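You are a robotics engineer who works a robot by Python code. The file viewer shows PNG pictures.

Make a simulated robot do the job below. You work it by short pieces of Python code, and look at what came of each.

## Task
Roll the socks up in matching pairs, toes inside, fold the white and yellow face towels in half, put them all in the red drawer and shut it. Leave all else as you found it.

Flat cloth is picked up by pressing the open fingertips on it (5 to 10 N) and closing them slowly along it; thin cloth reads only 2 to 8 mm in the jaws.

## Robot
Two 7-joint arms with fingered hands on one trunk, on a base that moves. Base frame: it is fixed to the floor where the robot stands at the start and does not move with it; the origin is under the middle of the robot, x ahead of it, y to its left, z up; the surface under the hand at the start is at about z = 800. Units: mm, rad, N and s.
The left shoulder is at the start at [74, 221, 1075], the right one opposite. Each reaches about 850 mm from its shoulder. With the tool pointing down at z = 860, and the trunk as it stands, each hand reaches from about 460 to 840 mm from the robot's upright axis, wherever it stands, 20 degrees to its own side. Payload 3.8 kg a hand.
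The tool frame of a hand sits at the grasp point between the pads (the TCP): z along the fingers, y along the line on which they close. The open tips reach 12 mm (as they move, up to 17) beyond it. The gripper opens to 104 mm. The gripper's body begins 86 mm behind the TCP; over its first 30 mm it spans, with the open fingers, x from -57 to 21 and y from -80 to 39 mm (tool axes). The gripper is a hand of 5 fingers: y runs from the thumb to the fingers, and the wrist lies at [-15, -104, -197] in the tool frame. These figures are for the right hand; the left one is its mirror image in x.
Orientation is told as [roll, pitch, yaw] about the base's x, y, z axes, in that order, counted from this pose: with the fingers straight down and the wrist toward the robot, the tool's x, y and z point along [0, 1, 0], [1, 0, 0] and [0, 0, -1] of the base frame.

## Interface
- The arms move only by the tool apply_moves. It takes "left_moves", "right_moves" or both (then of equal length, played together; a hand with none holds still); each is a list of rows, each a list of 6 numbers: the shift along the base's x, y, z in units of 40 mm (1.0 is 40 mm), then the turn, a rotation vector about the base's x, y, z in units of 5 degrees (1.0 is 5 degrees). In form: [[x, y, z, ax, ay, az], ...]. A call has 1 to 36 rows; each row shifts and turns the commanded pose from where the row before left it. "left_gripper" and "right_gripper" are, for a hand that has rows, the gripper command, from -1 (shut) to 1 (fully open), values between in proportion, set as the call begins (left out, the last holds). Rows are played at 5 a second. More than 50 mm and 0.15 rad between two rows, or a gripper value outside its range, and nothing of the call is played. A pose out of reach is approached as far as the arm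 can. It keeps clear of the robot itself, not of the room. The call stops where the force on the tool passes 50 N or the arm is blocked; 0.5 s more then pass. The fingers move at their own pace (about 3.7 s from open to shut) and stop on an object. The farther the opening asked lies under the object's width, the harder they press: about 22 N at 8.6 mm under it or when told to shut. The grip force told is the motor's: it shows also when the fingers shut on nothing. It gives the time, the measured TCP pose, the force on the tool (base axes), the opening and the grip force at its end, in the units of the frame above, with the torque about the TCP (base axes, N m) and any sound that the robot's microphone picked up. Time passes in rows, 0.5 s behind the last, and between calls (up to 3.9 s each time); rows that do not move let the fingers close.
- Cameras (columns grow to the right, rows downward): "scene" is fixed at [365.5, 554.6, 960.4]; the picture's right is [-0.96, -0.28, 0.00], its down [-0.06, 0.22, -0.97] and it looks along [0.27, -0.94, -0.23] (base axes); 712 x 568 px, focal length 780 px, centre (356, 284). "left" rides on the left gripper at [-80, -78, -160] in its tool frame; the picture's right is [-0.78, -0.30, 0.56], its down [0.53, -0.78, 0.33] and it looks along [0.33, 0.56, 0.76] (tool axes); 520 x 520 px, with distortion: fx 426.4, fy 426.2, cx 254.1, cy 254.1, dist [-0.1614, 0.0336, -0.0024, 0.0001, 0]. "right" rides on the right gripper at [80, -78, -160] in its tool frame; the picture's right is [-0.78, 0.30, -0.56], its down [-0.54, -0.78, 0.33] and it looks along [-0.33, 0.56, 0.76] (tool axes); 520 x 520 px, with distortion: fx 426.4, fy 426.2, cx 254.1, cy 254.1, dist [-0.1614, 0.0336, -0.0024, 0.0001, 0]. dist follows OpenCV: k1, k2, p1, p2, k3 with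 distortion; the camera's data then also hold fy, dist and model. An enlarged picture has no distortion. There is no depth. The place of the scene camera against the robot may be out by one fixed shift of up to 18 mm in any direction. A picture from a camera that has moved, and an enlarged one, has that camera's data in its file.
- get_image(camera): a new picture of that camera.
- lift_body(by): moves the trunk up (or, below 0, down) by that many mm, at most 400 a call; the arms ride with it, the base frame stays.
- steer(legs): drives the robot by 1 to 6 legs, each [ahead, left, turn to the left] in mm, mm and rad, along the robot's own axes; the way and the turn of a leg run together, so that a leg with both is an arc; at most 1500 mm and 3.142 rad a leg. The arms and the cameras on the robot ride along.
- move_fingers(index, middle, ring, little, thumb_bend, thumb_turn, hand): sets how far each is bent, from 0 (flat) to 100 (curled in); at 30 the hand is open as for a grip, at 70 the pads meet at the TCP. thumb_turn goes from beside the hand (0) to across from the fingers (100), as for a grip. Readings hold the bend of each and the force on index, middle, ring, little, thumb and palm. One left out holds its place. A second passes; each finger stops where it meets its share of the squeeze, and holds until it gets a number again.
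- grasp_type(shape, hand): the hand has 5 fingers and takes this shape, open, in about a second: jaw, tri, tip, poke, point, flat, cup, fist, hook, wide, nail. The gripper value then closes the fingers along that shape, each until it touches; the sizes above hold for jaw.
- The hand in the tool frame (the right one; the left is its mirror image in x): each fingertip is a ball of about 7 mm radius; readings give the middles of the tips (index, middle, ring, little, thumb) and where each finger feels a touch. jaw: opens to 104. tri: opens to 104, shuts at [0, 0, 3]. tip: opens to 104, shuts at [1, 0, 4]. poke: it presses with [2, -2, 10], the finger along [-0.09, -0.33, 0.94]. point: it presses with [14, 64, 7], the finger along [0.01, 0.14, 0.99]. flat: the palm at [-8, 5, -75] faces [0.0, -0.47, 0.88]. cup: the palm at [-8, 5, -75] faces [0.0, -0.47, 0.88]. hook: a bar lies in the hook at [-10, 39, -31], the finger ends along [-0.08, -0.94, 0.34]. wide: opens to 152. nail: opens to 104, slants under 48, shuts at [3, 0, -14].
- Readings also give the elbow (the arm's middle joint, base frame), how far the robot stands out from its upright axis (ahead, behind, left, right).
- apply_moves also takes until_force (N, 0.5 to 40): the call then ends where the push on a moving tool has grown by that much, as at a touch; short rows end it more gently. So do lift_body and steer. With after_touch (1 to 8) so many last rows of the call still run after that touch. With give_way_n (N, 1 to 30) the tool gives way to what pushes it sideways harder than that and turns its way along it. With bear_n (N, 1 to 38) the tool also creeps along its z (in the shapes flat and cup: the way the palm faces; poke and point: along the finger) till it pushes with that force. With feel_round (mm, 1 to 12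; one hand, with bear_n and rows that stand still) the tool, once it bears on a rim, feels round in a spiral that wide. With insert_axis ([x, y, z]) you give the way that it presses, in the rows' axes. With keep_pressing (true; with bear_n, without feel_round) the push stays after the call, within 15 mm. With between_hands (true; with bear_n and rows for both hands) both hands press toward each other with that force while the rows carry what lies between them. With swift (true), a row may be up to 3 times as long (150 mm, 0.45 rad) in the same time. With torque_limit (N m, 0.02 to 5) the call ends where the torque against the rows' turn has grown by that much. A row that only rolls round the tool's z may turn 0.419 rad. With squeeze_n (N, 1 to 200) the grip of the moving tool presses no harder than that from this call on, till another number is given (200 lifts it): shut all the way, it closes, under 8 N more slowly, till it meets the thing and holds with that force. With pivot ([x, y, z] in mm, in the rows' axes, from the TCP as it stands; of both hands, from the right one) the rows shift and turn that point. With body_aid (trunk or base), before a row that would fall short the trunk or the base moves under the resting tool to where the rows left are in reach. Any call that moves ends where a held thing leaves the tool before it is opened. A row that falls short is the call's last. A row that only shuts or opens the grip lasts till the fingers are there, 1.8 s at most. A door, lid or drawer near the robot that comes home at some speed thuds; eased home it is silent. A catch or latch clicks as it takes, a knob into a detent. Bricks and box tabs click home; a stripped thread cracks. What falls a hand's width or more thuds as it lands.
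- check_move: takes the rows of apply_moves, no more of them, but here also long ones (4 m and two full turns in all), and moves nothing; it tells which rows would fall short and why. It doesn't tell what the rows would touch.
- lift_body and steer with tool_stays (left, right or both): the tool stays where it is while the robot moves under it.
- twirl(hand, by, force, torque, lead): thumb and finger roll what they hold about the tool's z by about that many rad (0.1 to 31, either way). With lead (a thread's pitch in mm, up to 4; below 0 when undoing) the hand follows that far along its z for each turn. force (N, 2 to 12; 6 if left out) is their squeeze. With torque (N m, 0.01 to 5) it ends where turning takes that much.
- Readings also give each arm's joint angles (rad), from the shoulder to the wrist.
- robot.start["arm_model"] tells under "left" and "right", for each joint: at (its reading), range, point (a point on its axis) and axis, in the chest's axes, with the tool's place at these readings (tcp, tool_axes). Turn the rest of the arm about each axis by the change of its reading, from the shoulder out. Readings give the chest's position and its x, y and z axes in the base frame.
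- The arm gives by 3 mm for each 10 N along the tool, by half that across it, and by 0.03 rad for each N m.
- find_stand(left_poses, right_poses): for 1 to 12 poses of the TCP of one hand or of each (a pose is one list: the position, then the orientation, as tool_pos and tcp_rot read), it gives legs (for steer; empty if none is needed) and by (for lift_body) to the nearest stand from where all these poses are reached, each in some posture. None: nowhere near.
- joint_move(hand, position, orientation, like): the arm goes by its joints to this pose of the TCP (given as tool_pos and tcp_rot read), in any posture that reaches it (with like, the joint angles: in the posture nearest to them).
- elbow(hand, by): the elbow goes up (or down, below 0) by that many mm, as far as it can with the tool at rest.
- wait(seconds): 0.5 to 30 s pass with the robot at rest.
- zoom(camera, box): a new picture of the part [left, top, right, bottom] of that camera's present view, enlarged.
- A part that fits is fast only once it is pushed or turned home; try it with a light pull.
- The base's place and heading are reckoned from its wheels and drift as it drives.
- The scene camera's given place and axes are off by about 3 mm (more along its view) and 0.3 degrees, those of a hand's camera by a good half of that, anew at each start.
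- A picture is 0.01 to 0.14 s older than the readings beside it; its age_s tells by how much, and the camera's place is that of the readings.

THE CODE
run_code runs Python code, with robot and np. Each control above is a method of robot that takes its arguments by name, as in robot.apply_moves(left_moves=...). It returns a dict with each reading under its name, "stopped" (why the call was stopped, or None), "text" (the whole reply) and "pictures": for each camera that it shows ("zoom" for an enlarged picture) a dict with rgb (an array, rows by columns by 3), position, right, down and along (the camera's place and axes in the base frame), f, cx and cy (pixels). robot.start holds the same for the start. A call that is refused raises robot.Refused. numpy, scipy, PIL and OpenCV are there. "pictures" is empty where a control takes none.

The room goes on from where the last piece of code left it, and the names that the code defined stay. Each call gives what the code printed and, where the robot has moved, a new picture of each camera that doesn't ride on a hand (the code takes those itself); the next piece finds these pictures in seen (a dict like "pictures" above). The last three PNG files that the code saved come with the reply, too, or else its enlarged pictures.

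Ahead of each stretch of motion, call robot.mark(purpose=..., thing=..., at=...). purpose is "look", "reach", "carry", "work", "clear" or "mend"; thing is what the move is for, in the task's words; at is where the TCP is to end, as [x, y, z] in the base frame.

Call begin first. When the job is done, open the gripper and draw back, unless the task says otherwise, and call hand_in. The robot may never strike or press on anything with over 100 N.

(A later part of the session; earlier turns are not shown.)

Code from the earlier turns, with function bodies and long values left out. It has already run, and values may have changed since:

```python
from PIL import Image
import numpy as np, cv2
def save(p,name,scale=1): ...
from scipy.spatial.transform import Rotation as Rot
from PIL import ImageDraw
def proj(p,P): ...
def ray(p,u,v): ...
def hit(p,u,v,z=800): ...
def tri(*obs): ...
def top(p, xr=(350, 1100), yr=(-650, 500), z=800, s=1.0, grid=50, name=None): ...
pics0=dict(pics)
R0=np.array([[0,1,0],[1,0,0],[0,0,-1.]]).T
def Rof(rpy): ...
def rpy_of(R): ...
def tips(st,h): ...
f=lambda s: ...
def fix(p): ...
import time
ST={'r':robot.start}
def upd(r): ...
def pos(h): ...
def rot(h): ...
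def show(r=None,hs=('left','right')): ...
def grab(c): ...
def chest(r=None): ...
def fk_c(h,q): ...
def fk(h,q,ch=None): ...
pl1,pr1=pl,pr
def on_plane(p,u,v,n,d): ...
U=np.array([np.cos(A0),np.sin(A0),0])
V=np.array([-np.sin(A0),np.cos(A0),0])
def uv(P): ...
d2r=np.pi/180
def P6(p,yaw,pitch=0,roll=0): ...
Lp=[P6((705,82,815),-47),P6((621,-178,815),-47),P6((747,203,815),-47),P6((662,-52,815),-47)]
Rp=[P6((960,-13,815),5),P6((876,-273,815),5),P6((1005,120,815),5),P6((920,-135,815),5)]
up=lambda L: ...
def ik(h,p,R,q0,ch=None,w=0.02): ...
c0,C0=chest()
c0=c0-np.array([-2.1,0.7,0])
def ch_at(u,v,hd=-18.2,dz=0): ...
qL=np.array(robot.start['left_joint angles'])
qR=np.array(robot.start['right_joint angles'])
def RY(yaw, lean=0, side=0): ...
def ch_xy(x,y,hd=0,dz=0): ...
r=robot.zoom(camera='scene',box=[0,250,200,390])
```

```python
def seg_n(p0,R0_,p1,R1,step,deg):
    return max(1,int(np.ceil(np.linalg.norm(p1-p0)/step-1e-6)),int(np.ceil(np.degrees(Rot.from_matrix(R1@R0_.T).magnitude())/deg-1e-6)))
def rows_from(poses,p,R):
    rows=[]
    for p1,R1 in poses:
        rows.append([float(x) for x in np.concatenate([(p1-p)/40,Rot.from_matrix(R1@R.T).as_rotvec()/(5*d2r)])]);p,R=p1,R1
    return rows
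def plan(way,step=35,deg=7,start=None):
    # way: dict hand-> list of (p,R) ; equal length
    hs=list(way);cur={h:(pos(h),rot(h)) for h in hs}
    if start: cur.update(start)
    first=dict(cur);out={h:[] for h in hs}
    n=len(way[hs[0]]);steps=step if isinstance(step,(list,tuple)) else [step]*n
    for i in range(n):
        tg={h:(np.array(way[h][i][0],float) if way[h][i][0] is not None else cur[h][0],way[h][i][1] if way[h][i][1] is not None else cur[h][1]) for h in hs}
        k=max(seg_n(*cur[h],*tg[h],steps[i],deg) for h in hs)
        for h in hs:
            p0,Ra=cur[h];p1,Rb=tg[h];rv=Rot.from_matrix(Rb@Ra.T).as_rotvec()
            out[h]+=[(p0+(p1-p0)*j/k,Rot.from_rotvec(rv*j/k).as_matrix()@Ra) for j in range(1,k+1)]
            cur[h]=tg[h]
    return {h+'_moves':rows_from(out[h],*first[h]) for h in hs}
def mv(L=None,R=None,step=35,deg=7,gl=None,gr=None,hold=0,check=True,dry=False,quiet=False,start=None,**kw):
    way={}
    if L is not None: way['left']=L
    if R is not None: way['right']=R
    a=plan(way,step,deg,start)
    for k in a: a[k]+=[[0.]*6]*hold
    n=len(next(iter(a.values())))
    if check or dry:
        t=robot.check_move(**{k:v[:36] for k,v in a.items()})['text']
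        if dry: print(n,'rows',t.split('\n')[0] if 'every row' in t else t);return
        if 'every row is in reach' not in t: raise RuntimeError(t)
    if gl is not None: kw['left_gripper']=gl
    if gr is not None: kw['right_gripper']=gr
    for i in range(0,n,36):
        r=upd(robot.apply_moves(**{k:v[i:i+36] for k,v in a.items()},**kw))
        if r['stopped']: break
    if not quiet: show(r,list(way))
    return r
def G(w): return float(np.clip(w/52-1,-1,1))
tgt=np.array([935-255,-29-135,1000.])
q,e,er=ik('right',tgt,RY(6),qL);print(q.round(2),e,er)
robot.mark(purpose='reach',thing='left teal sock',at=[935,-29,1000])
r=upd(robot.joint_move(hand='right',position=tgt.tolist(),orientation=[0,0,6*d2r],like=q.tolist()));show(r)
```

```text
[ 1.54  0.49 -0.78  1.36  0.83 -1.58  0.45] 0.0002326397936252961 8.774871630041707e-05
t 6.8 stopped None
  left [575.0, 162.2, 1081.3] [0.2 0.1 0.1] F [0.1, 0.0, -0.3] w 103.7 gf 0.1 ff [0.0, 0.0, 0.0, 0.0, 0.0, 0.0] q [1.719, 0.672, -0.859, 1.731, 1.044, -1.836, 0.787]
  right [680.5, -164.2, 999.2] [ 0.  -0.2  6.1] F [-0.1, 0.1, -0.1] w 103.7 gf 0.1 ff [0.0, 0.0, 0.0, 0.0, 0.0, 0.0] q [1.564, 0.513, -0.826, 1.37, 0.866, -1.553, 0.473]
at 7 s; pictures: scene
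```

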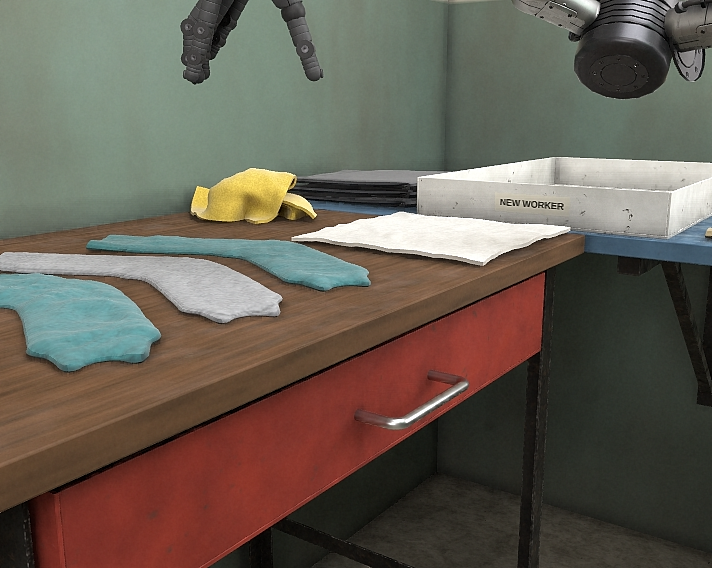

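```python
pr2=grab('right');S2=grab('scene');st2=ST['r']
t0=time.time()
r=upd(robot.steer(legs=[[255,135,0]]));print(r['text']);print(time.time()-t0)
pl=grab('left');pr=grab('right')
top(pl,xr=(550,1150),yr=(-400,400),z=806,s=1.3,name='a.png');top(pr,xr=(550,1150),yr=(-400,400),z=806,s=1.3,name='b.png');top(pr2,xr=(500,1100),yr=(-700,100),z=806,s=1.3,name='c.png')
```

```text
time: 10.1
left_tool_pos: [831.5, 293.8, 1080.9]
left_tcp_rot: [0.004, 0.002, 0.002]
left_wrist_force: [0.2, 0.0, 0.1]
left_moment: [-0.01, 0.03, 0.0]
left_gripper_width: 103.7
left_finger_force: 0.1
left_shape: jaw
left_bend: [30.0, 30.0, 30.0, 30.0, 30.0, 97.0]
left_finger forces: [0.0, 0.1, 0.1, 0.0, 0.1, 0.1]
left_fingertips: [[-6.8, 57.6, 2.6], [11.0, 59.3, 3.2], [27.5, 59.7, -0.7], [42.4, 56.8, -18.9], [0.1, -59.6, 1.5]]
left_joint angles: [1.719, 0.672, -0.859, 1.731, 1.044, -1.836, 0.787]
left_elbow: [574.0, 516.9, 1076.0]
right_tool_pos: [936.0, -32.5, 999.0]
right_tcp_rot: [0.0, 0.002, 0.105]
right_wrist_force: [0.0, 0.4, 0.0]
right_moment: [-0.05, 0.0, -0.03]
right_gripper_width: 103.7
right_finger_force: 0.1
right_shape: jaw
right_bend: [30.0, 30.0, 30.0, 30.0, 30.0, 97.0]
right_finger forces: [0.0, 0.0, 0.0, 0.1, 0.1, 0.1]
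right_fingertips: [[6.3, 57.8, 3.4], [-11.5, 59.4, 4.4], [-29.2, 58.6, 0.2], [-43.2, 57.0, -19.2], [-0.2, -59.1, 1.8]]
right_joint angles: [1.567, 0.511, -0.826, 1.365, 0.867, -1.559, 0.471]
right_elbow: [592.0, -212.9, 1034.1]
trunk travel left (down, up): [-162.0, 295.0]
robot x, y, heading: [253.6, 131.1, -0.006]
stands out: [760.0, 390.0, 460.0, 420.0]
chest position: [291.8, 132.4, 1084.4]
chest axes: [[0.9741, -0.0012, -0.2262], [0.0012, 1.0, -0.0001], [0.2262, -0.0002, 0.9741]]
2.4350602626800537
at 10 s; pictures: scene, a.png, b.png, c.png
```

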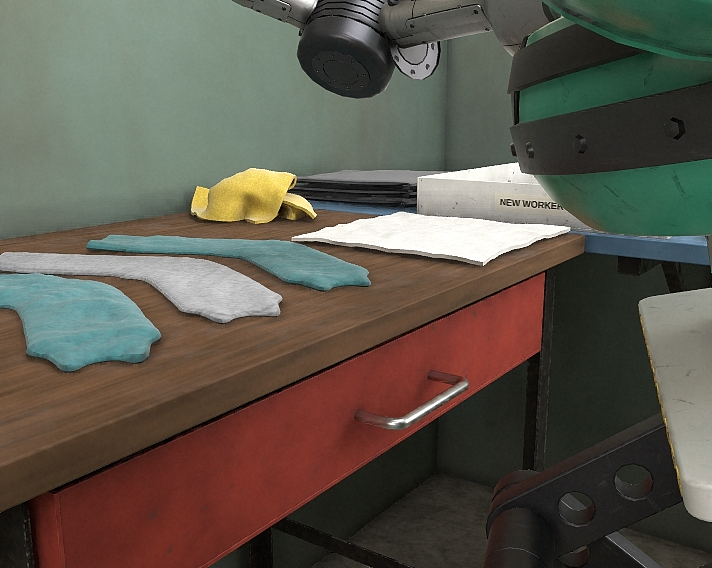

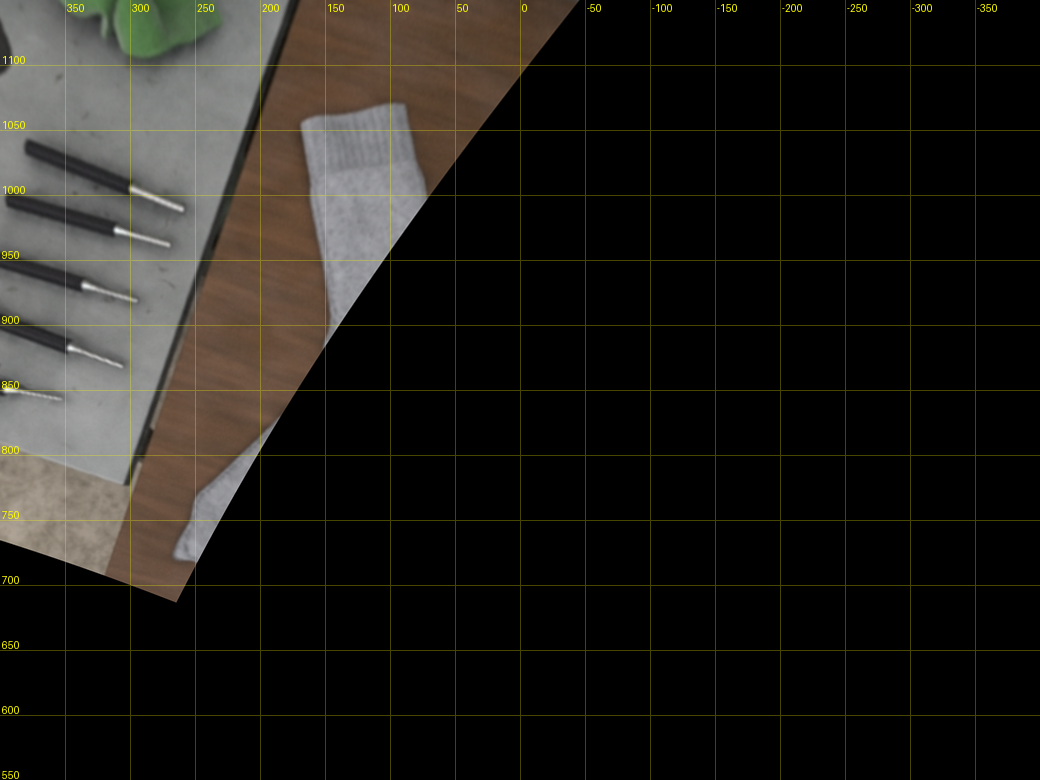

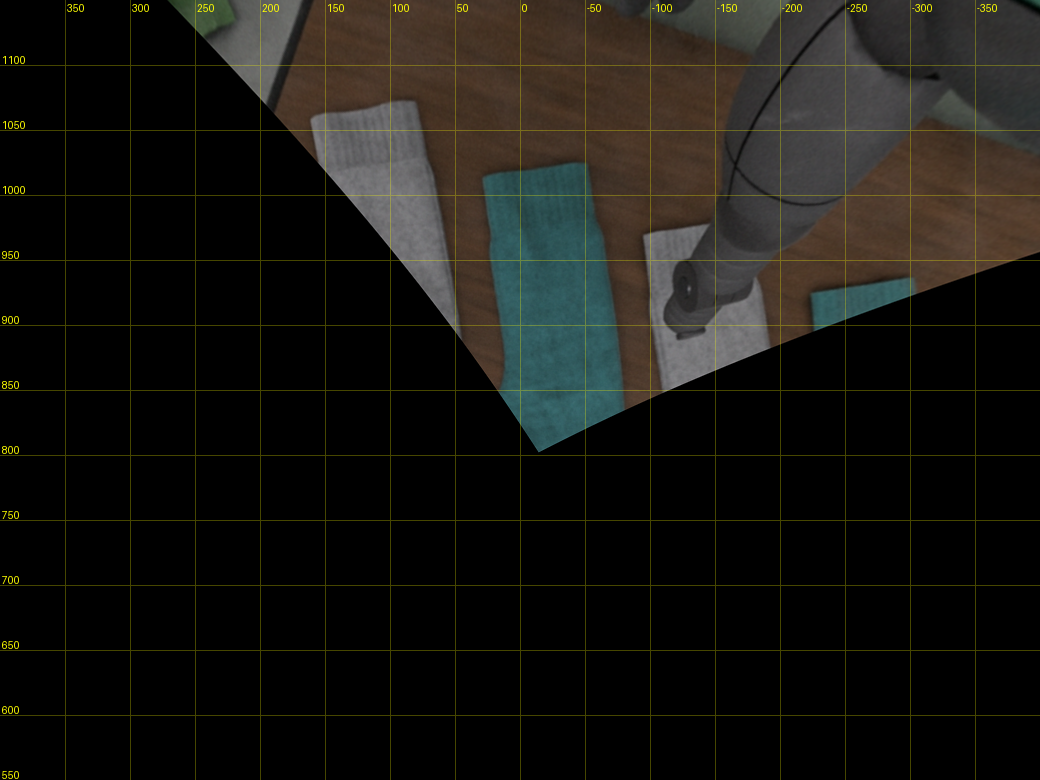

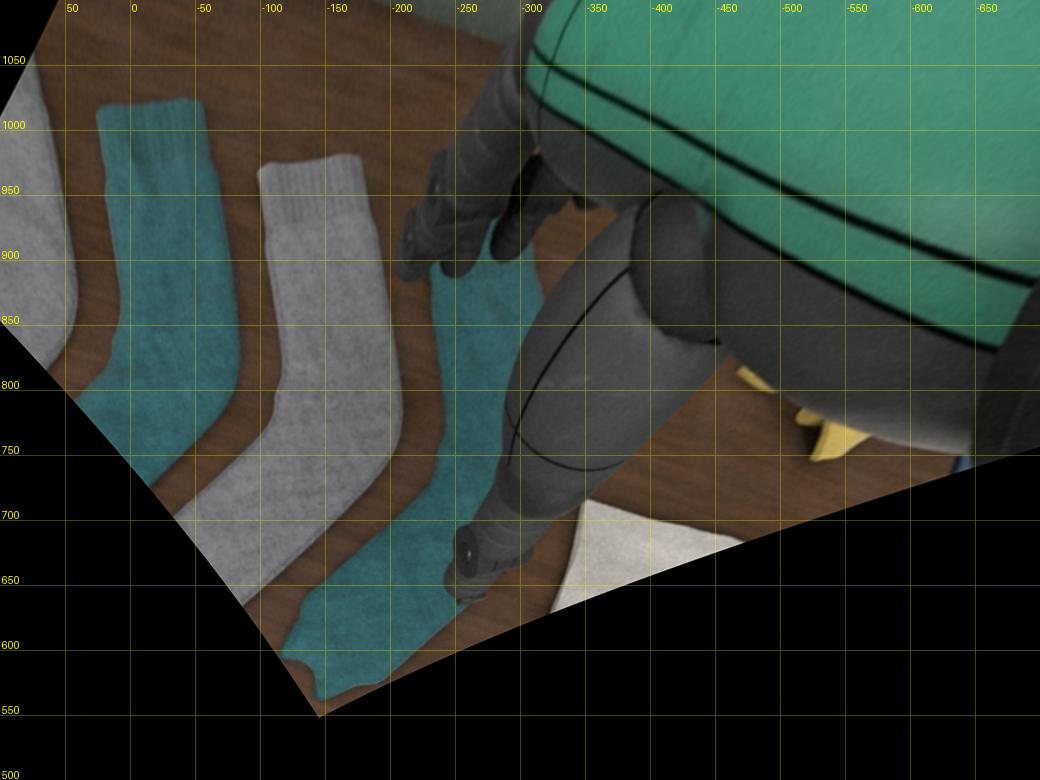

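```python
def dirv(a): return np.array([np.cos(a*d2r),np.sin(a*d2r),0.])
def zm(box,name,s=1.5):
    p=fix(robot.zoom(camera='scene',box=box)['pictures']['zoom']);save(p,name,s);return p
gL=np.array([712,62,0.]);gR=np.array([942,-29,0.]);Z=np.array([0,0,1.])
robot.mark(purpose='reach',thing='left teal sock',at=[712,62,822])
mv(L=[(gL+Z*880,RY(-47)),(gL+Z*836,None)],R=[(gR+Z*880,RY(6)),(gR+Z*836,None)],step=[35,22],gl=G(62),gr=G(62))
z6=[[0.]*6]
r=upd(robot.apply_moves(left_moves=z6*6,right_moves=z6*6,bear_n=6));print(r['text'])
pl=grab('left');pr=grab('right');save(pl,'l.png',1.6);save(pr,'r.png',1.6)
```

```text
t 13.1 stopped None
  left [710.8, 61.7, 836.3] [ -0.1  -0.1 -47. ] F [0.1, 0.0, -0.1] w 62.4 gf 0.1 ff [0.0, 0.1, 0.0, 0.1, 0.1, 0.0] q [1.272, 0.457, -1.196, 2.014, 0.833, -1.323, 0.583]
  right [940.8, -28.9, 836.2] [-0.2  0.1  6. ] F [0.1, 0.1, 0.4] w 62.4 gf 0.2 ff [0.0, 0.1, 0.1, 0.0, 0.0, 0.0] q [1.279, 0.553, -0.904, 1.405, 0.738, -1.274, 0.534]
time: 14.7
left_tool_pos: [711.0, 61.6, 821.0]
left_tcp_rot: [-0.002, 0.0, -0.82]
left_wrist_force: [0.1, 0.1, -0.1]
left_mean force: [0.3, 0.09, -0.17]
left_moment: [-0.02, 0.02, -0.02]
left_gripper_width: 62.4
left_finger_force: 0.0
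left_shape: jaw
left_bend: [46.0, 46.0, 46.0, 46.0, 46.0, 99.0]
left_finger forces: [0.1, 0.0, 0.1, 0.0, 0.0, 0.0]
left_fingertips: [[-6.3, 38.6, 3.9], [10.5, 37.8, 3.8], [26.6, 38.7, -0.3], [41.7, 41.5, -12.9], [0.8, -39.7, 2.4]]
left_joint angles: [1.248, 0.463, -1.213, 2.005, 0.805, -1.295, 0.578]
left_elbow: [569.1, 457.9, 942.1]
right_tool_pos: [941.2, -29.2, 821.5]
right_tcp_rot: [-0.004, 0.002, 0.105]
right_wrist_force: [0.1, 0.0, 0.2]
right_mean force: [0.09, 0.18, 0.11]
right_moment: [-0.01, 0.03, 0.0]
right_gripper_width: 62.4
right_finger_force: 0.1
right_shape: jaw
right_bend: [46.0, 46.0, 46.0, 46.0, 46.0, 99.0]
right_finger forces: [0.1, 0.0, 0.0, 0.0, 0.0, 0.0]
right_fingertips: [[6.0, 37.8, 3.9], [-11.5, 38.3, 4.6], [-27.0, 38.7, -0.6], [-41.9, 41.5, -11.4], [0.0, -39.7, 2.1]]
right_joint angles: [1.257, 0.552, -0.909, 1.396, 0.724, -1.244, 0.534]
right_elbow: [562.1, -223.1, 956.9]
left joints allow a turn about the tool's z of: [2.443, -2.443]
right joints allow a turn about the tool's z of: [1.571, -1.222]
trunk travel left (down, up): [-162.0, 295.0]
robot x, y, heading: [253.6, 131.0, -0.006]
stands out: [760.0, 390.0, 390.0, 440.0]
chest position: [291.4, 132.1, 1084.6]
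chest axes: [[0.9743, -0.0013, -0.2253], [0.0013, 1.0, 0.0], [0.2253, -0.0003, 0.9743]]
at 15 s; pictures: scene, l.png, r.png
```

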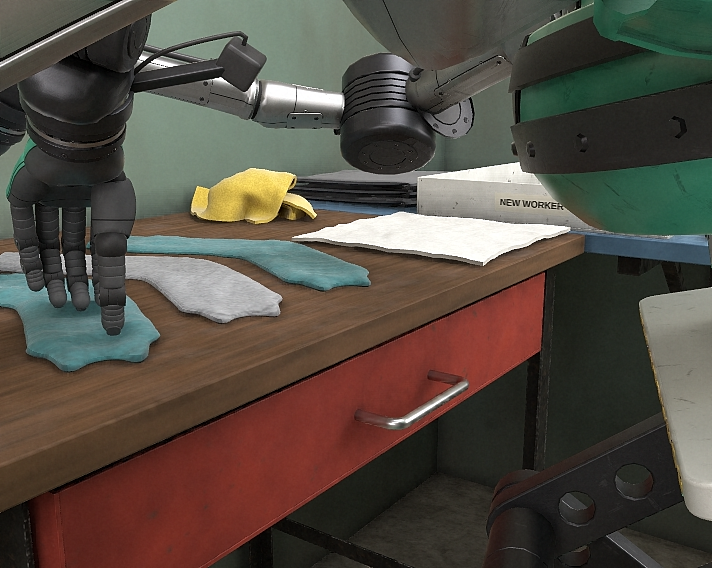

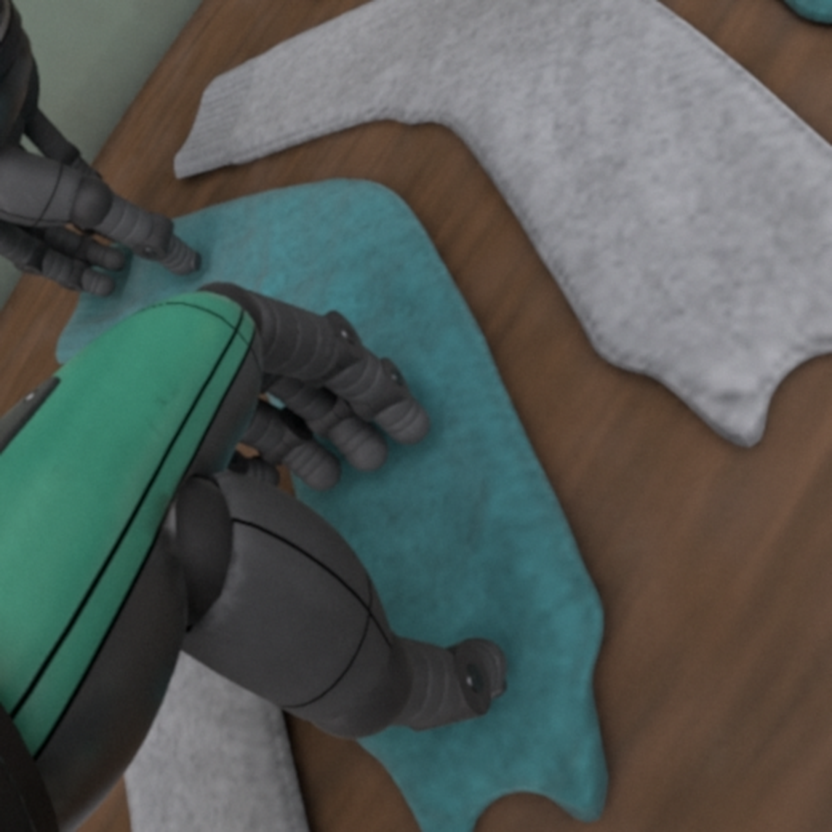

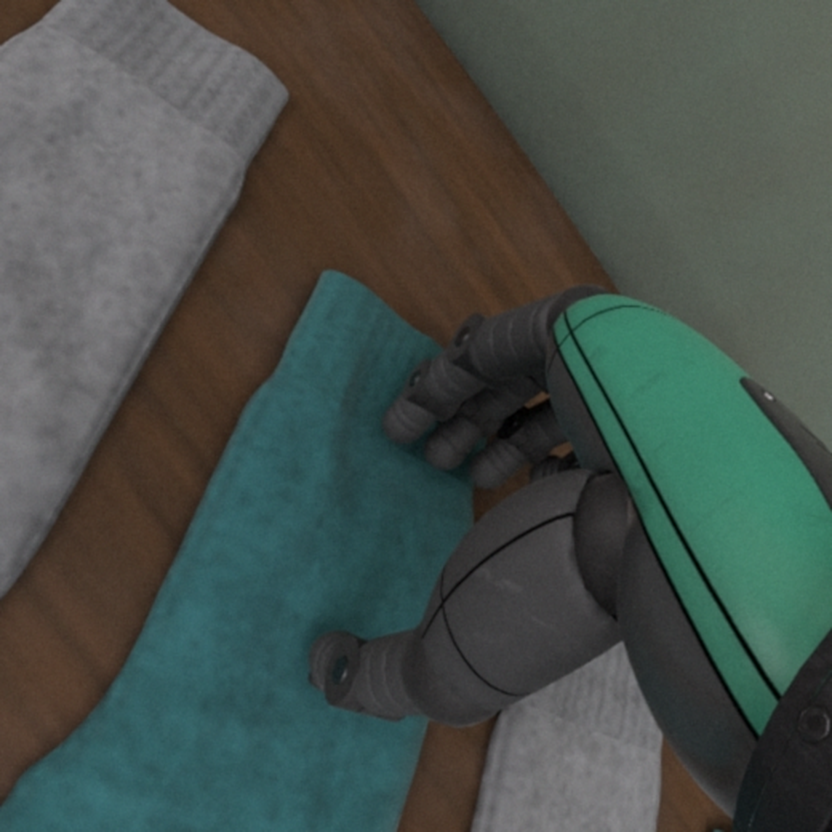

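```python
r=upd(robot.apply_moves(left_moves=z6*7,right_moves=z6*7,bear_n=6));show(r)
if min(r['left_wrist_force'][2],r['right_wrist_force'][2])>3:
    dl=list(dirv(-47)*2.7/40)+[0,0,0];dr=list(-dirv(6)*2.7/40)+[0,0,0]
    r=upd(robot.apply_moves(left_moves=[dl]*9+z6*5,right_moves=[dr]*9+z6*5,bear_n=6,left_gripper=-1,right_gripper=-1,squeeze_n=14));show(r)
pl=grab('left');pr=grab('right');save(pl,'l.png',1.6);save(pr,'r.png',1.6);zm([0,200,240,392],'z.png')
```

```text
t 16.4 stopped None
  left [710.9, 61.1, 811.7] [  0.   -0.2 -47. ] F [0.8, -0.2, 5.9] w 62.4 gf 0.0 ff [0.1, 0.0, 0.0, 0.0, 0.0, 0.0] q [1.229, 0.464, -1.225, 1.997, 0.784, -1.274, 0.574]
  right [941.7, -29.1, 813.3] [-0.2 -0.4  6. ] F [0.4, -0.7, 6.4] w 62.1 gf 0.1 ff [0.0, 0.0, 0.0, 0.0, 0.1, 0.0] q [1.241, 0.548, -0.913, 1.388, 0.71, -1.22, 0.536]
t 19.8 stopped None
  left [726.8, 43.4, 812.0] [  0.   -0.2 -47. ] F [0.2, 0.2, 5.4] w 0.0 gf 14.2 ff [0.0, 0.0, 0.0, 0.0, 0.1, 0.0] q [1.251, 0.391, -1.227, 1.901, 0.785, -1.267, 0.552]
  right [916.4, -31.4, 814.5] [-0.2 -0.1  6.1] F [-0.1, -0.3, 5.4] w 0.0 gf 13.9 ff [0.0, 0.0, 0.0, 0.0, 0.0, 0.1] q [1.196, 0.614, -0.899, 1.522, 0.709, -1.262, 0.583]
at 20 s; pictures: scene, l.png, r.png, z.png
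```

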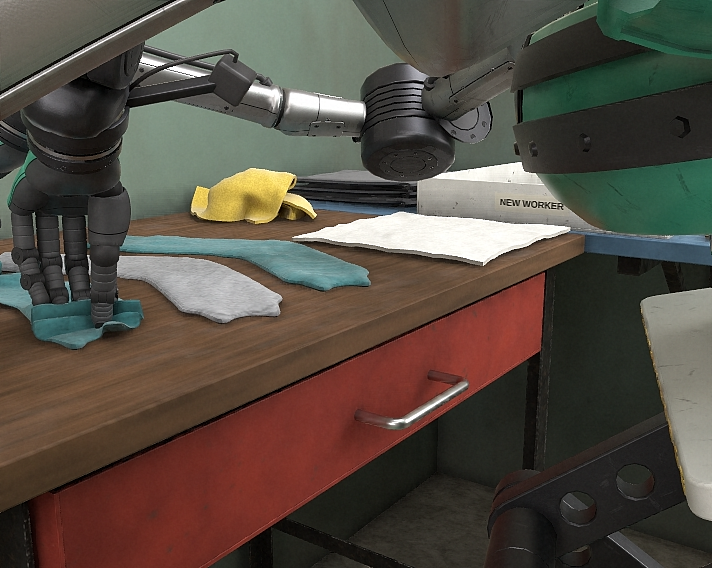

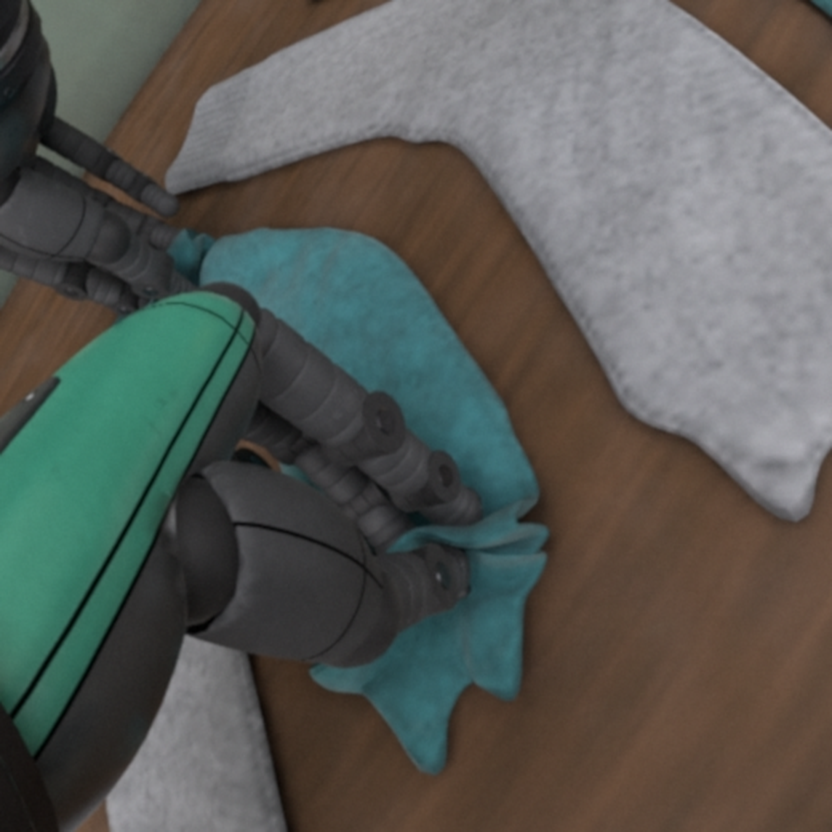

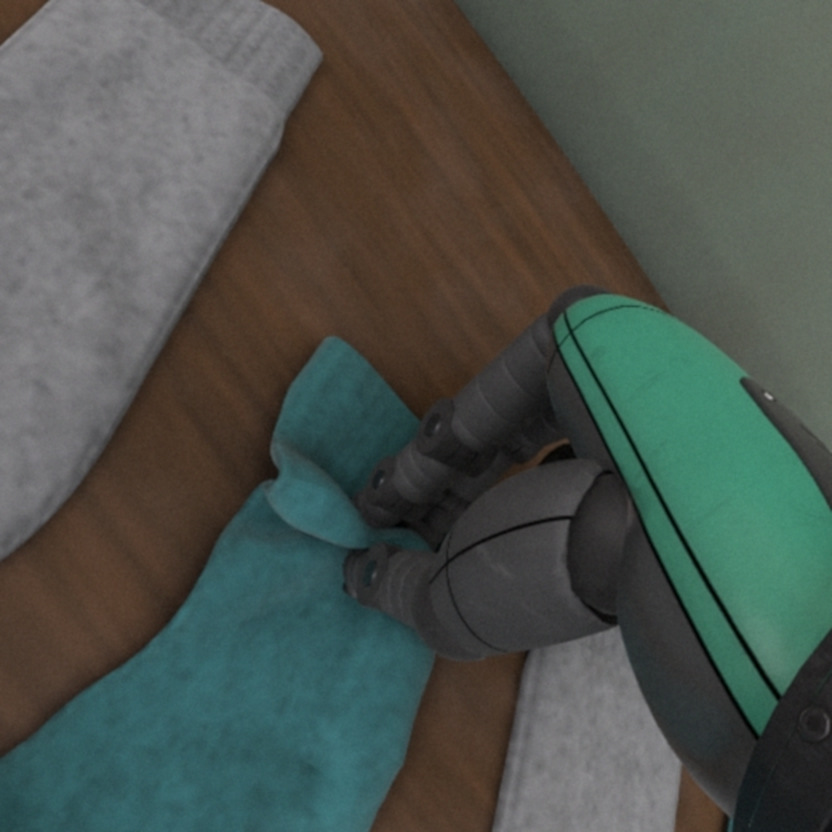

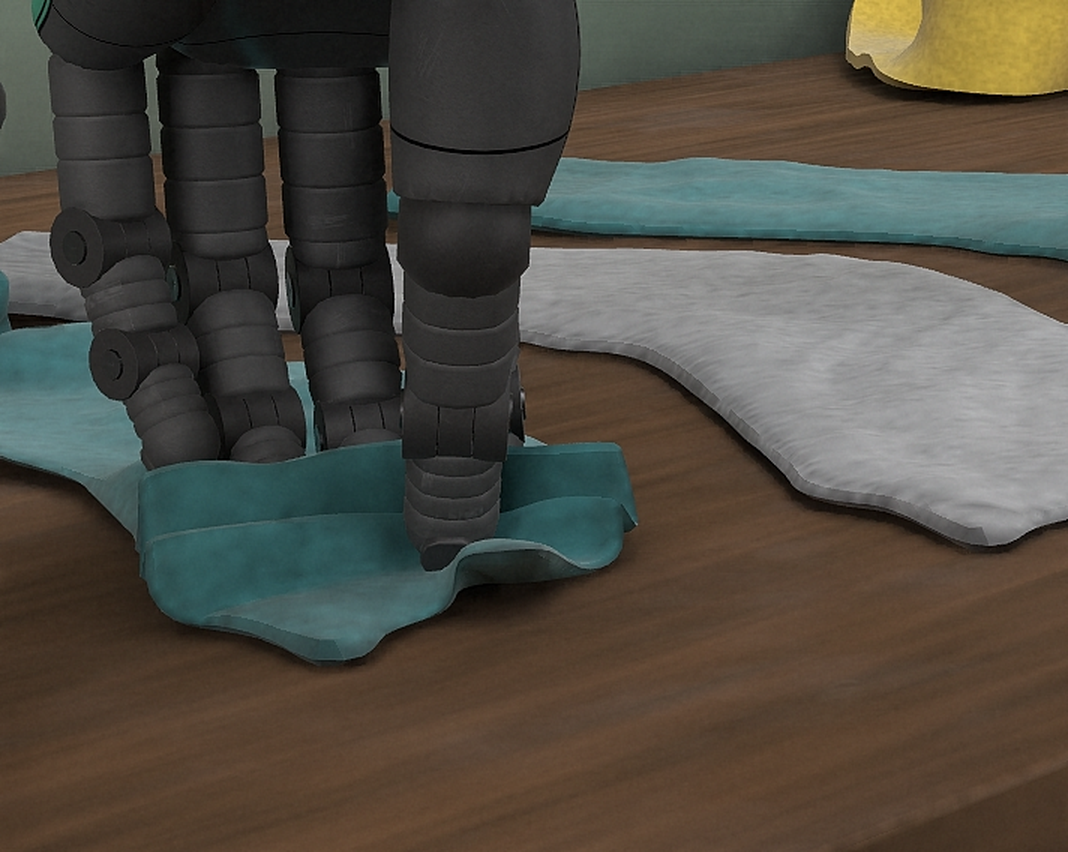

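```python
hL=pos('left');hR=pos('right');shift=np.array([-85,-251,0.])
robot.mark(purpose='carry',thing='left teal sock',at=list(hL+shift+Z*10))
mv(L=[(hL+Z*30,RY(-47)),(hL+Z*90+shift*0.1,None)],R=[(hR+Z*30,RY(6)),(hR+Z*90+shift*0.1,None)],step=[10,20],hold=1)
pl=grab('left');pr=grab('right');save(pl,'l.png',1.6);save(pr,'r.png',1.6);zm([0,130,300,370],'z.png')
```

```text
t 22.0 stopped None
  left [718.6, 17.8, 899.7] [ -0.1   0.  -47. ] F [0.3, -0.3, -0.6] w 0.0 gf 14.3 ff [0.1, 0.1, 0.0, 0.0, 0.0, 0.1] q [1.391, 0.269, -1.131, 1.89, 0.897, -1.452, 0.595]
  right [908.1, -57.0, 901.1] [0.4 0.1 6. ] F [0.1, -0.1, -0.1] w 0.0 gf 14.2 ff [0.0, 0.1, 0.0, 0.1, 0.0, 0.0] q [1.297, 0.67, -0.803, 1.59, 0.827, -1.428, 0.529]
at 23 s; pictures: scene, l.png, r.png, z.png
```

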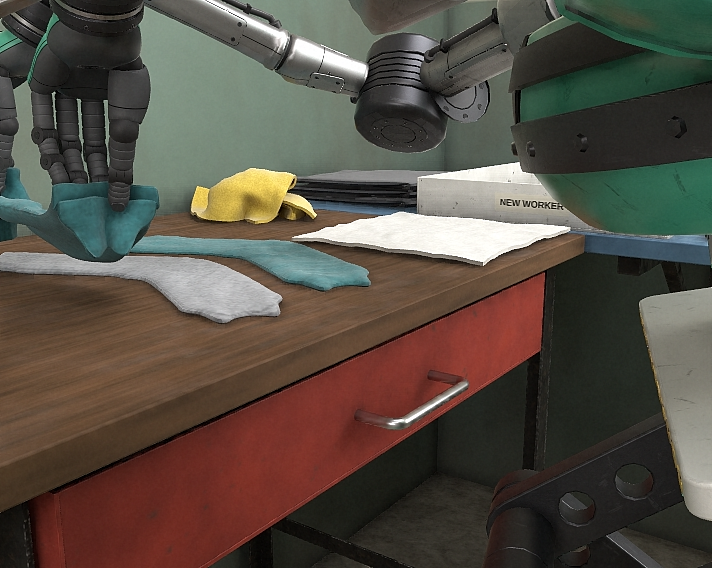

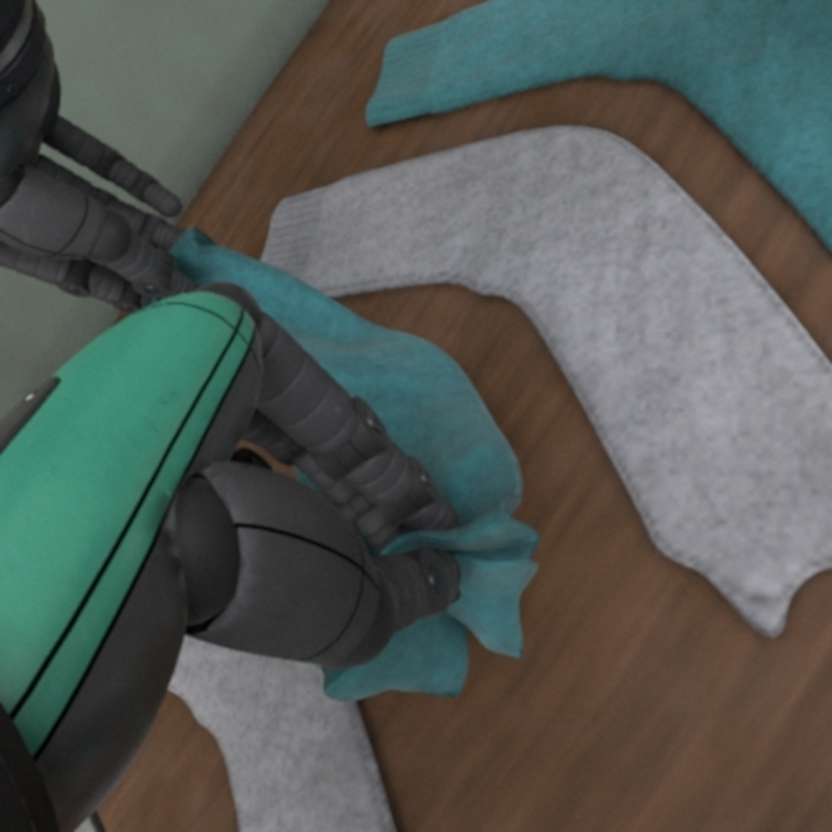

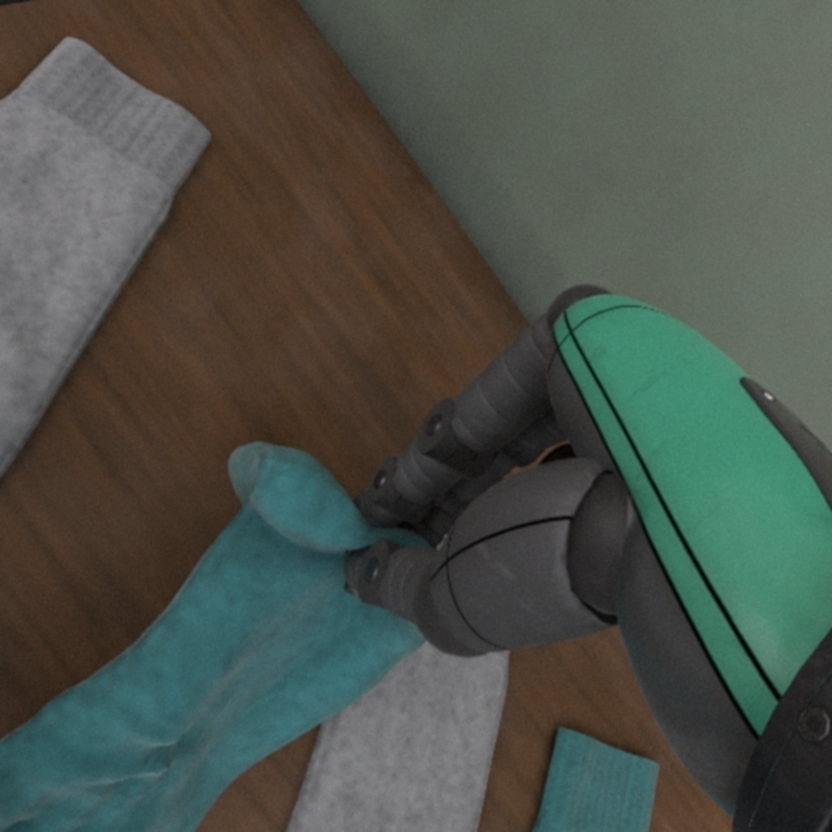

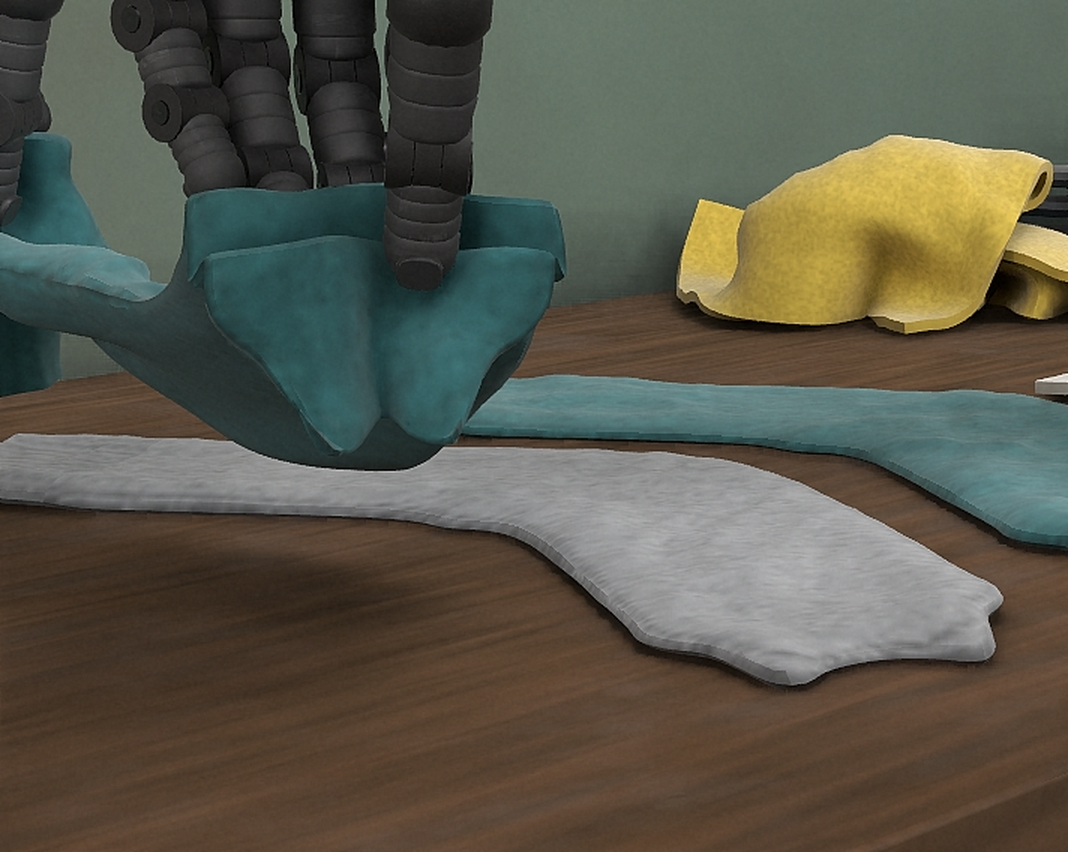

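```python
z=zm([0,130,300,370],'z.png')
print(tri((z,445/1.5,443/1.5),(pl,520/1.6,655/1.6)))
print(tri((z,337/1.5,453/1.5),(pl,462/1.6,692/1.6)))
print(tri((z,420/1.5,265/1.5),(pl,440/1.6,585/1.6)),tips(ST['r'],'left')[4])
print(tri((z,380/1.5,468/1.5),(pl,440/1.6,350/1.6)))
print(tri((z,10/1.5,392/1.5),(pr,240/1.6,470/1.6)))
print(pos('left'),pos('right'))
def overlay(p,pts,name,s=1.5,col=(255,0,0)):
    im=Image.fromarray(np.asarray(p['rgb']).astype('uint8'));im=im.resize((int(im.width*s),int(im.height*s)),Image.LANCZOS);d=ImageDraw.Draw(im)
    for i,(a,b) in enumerate(proj(p,np.array(pts,float))*s):
        if np.isfinite(a): d.ellipse([a-3,b-3,a+3,b+3],outline=col);d.text((a+4,b),str(i),fill=col)
    im.save(name)
```

```text
(array([698.29884558,  43.39186037, 857.85714306]), [0.6741486204025122, 0.6741486204024547])
(array([712.83325701,  60.91284531, 858.47538205]), [1.0474431494989944, 1.0474431494989067])
(array([711.12521985,  29.08013003, 893.46147019]), [1.2020969460907458, 1.202096946090941]) [713.50512609  28.09092784 897.4934044 ]
(array([788.40591093, -63.904044  , 827.12217882]), [2.166881956499638, 2.1668819564994926])
(array([898.76839521, -31.93445401, 850.31130531]), [22.342449571740815, 22.342449571741053])
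[718.6  17.8 899.7] [908.1 -57.  901.1]
at 23 s; pictures: z.png
```

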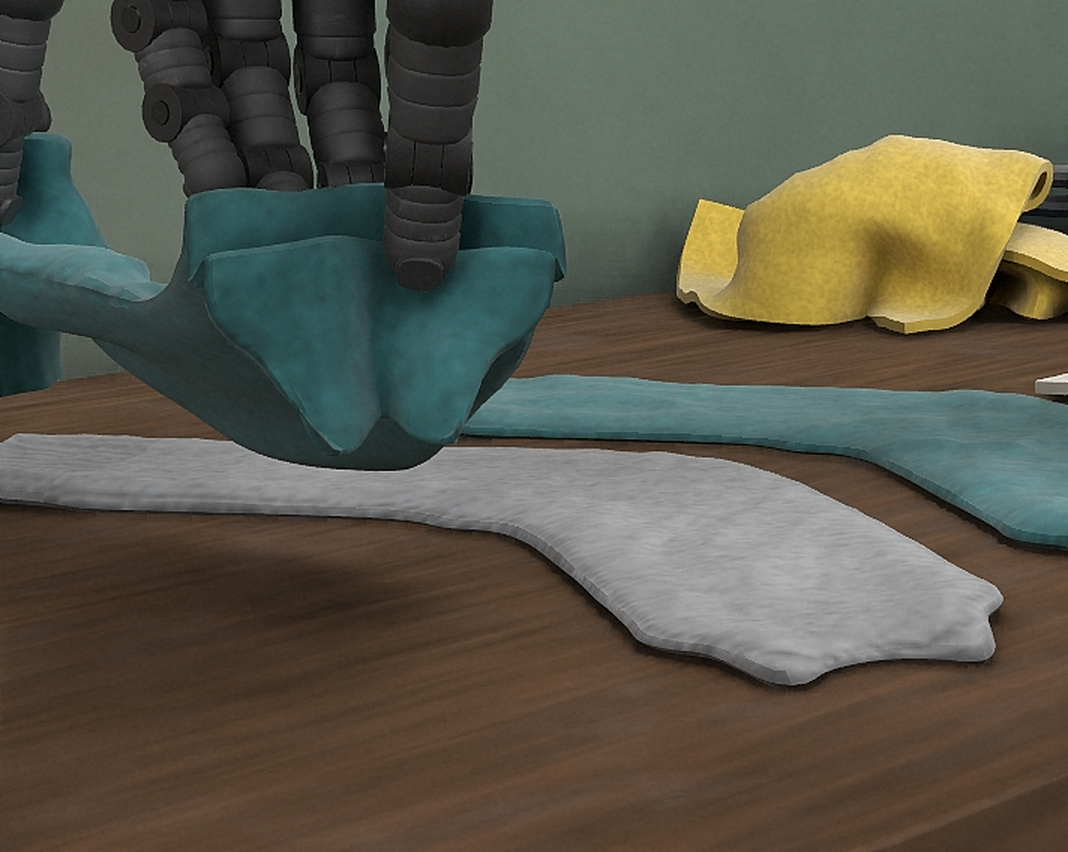

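```python
def lay(hL,hR,shift,yl=-47,yr=6):
    fL=(hL+shift)*[1,1,0];fR=(hR+shift)*[1,1,0]
    o=lambda n,c,z:-V*n+U*c+Z*z
    L=[(fL+o(30,18,905),RY(yl)),(fL+o(36,24,888),None),(fL+o(15,-5,858),None),(fL+o(0,0,822),None)]
    R=[(fR+o(30,22,905),RY(yr)),(fR+o(28,27,862),None),(fR+o(0,0,824),None),(fR+o(0,0,822),None)]
    return mv(L=L,R=R,step=[25,12,10,9],hold=1)
lay(hL,hR,shift)
pl=grab('left');pr=grab('right');save(pl,'l.png',1.6);save(pr,'r.png',1.6);zm([70,160,400,340],'z.png')
```

```text
Traceback (most recent call last):
  File "code18", line 8, in <module>
    lay(hL,hR,shift)
    ~~~^^^^^^^^^^^^^
  File "code18", line 7, in lay
    return mv(L=L,R=R,step=[25,12,10,9],hold=1)
  File "code12", line 33, in mv
    if 'every row is in reach' not in t: raise RuntimeError(t)
                                         ^^^^^^^^^^^^^^^^^^^^^
RuntimeError: left hand would fall short: row 10, 11, 13, 14, 15 (row 10: joint 2 at its end (1 is at the shoulder); short by 12.0 mm and 0.0 rad; no clear posture reaches the last pose from here; it does with the base -71.0 mm ahead and -71.0 to the left; it does with the tool turned by [-0.192, -0.175, 0.0] rad about the base axes; with body_aid the robot looks for a place from which the rows are in reach)
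left fingertips at the last pose, as now bent (base frame): [[642.0, -212.0, 818.0], [653.0, -203.0, 818.0], [662.0, -189.0, 822.0], [673.0, -180.0, 835.0], [636.0, -197.0, 819.0]]
right fingertips at the last pose, as now bent (base frame): [[835.0, -277.0, 818.0], [836.0, -293.0, 819.0], [835.0, -309.0, 823.0], [838.0, -324.0, 836.0], [821.0, -284.0, 818.0]]
at 23 s; pictures: scene
```

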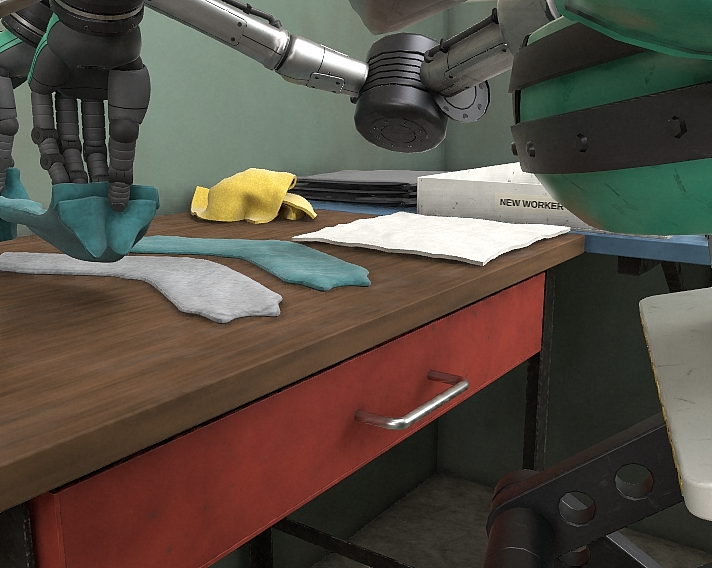

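```python
r=upd(robot.steer(legs=[[-24,-76,0]]));show(r);print(r['robot x, y, heading'])
lay(hL,hR,shift)
pl=grab('left');pr=grab('right');save(pl,'l.png',1.6);save(pr,'r.png',1.6);zm([70,160,400,340],'z.png')
```

```text
t 24.6 stopped None
  left [695.3, -57.7, 899.1] [ -0.1   0.2 -47. ] F [0.2, -0.3, -0.2] w 0.0 gf 14.0 ff [0.0, 0.0, 0.1, 0.0, 0.1, 0.1] q [1.393, 0.267, -1.131, 1.887, 0.901, -1.454, 0.593]
  right [884.4, -133.1, 900.4] [0.4 0.2 6. ] F [0.1, 0.3, 0.0] w 0.0 gf 14.1 ff [0.0, 0.0, 0.0, 0.1, 0.0, 0.1] q [1.297, 0.67, -0.803, 1.588, 0.826, -1.428, 0.529]
[228.5, 53.6, -0.002]
t 29.8 stopped None
  left [641.4, -208.6, 821.8] [  0.    0.1 -47. ] F [0.0, -0.1, 0.2] w 0.0 gf 13.7 ff [0.0, 0.1, 0.0, 0.0, 0.0, 0.1] q [1.613, -0.136, -1.587, 1.536, 0.874, -1.168, 0.96]
  right [831.4, -283.1, 822.9] [-0.2  0.1  6. ] F [0.1, 0.0, 0.4] w 0.0 gf 14.4 ff [0.0, 0.0, 0.0, 0.0, 0.0, 0.0] q [0.941, 1.094, -0.658, 1.717, 1.018, -1.119, 0.351]
at 30 s; pictures: scene, l.png, r.png, z.png
```

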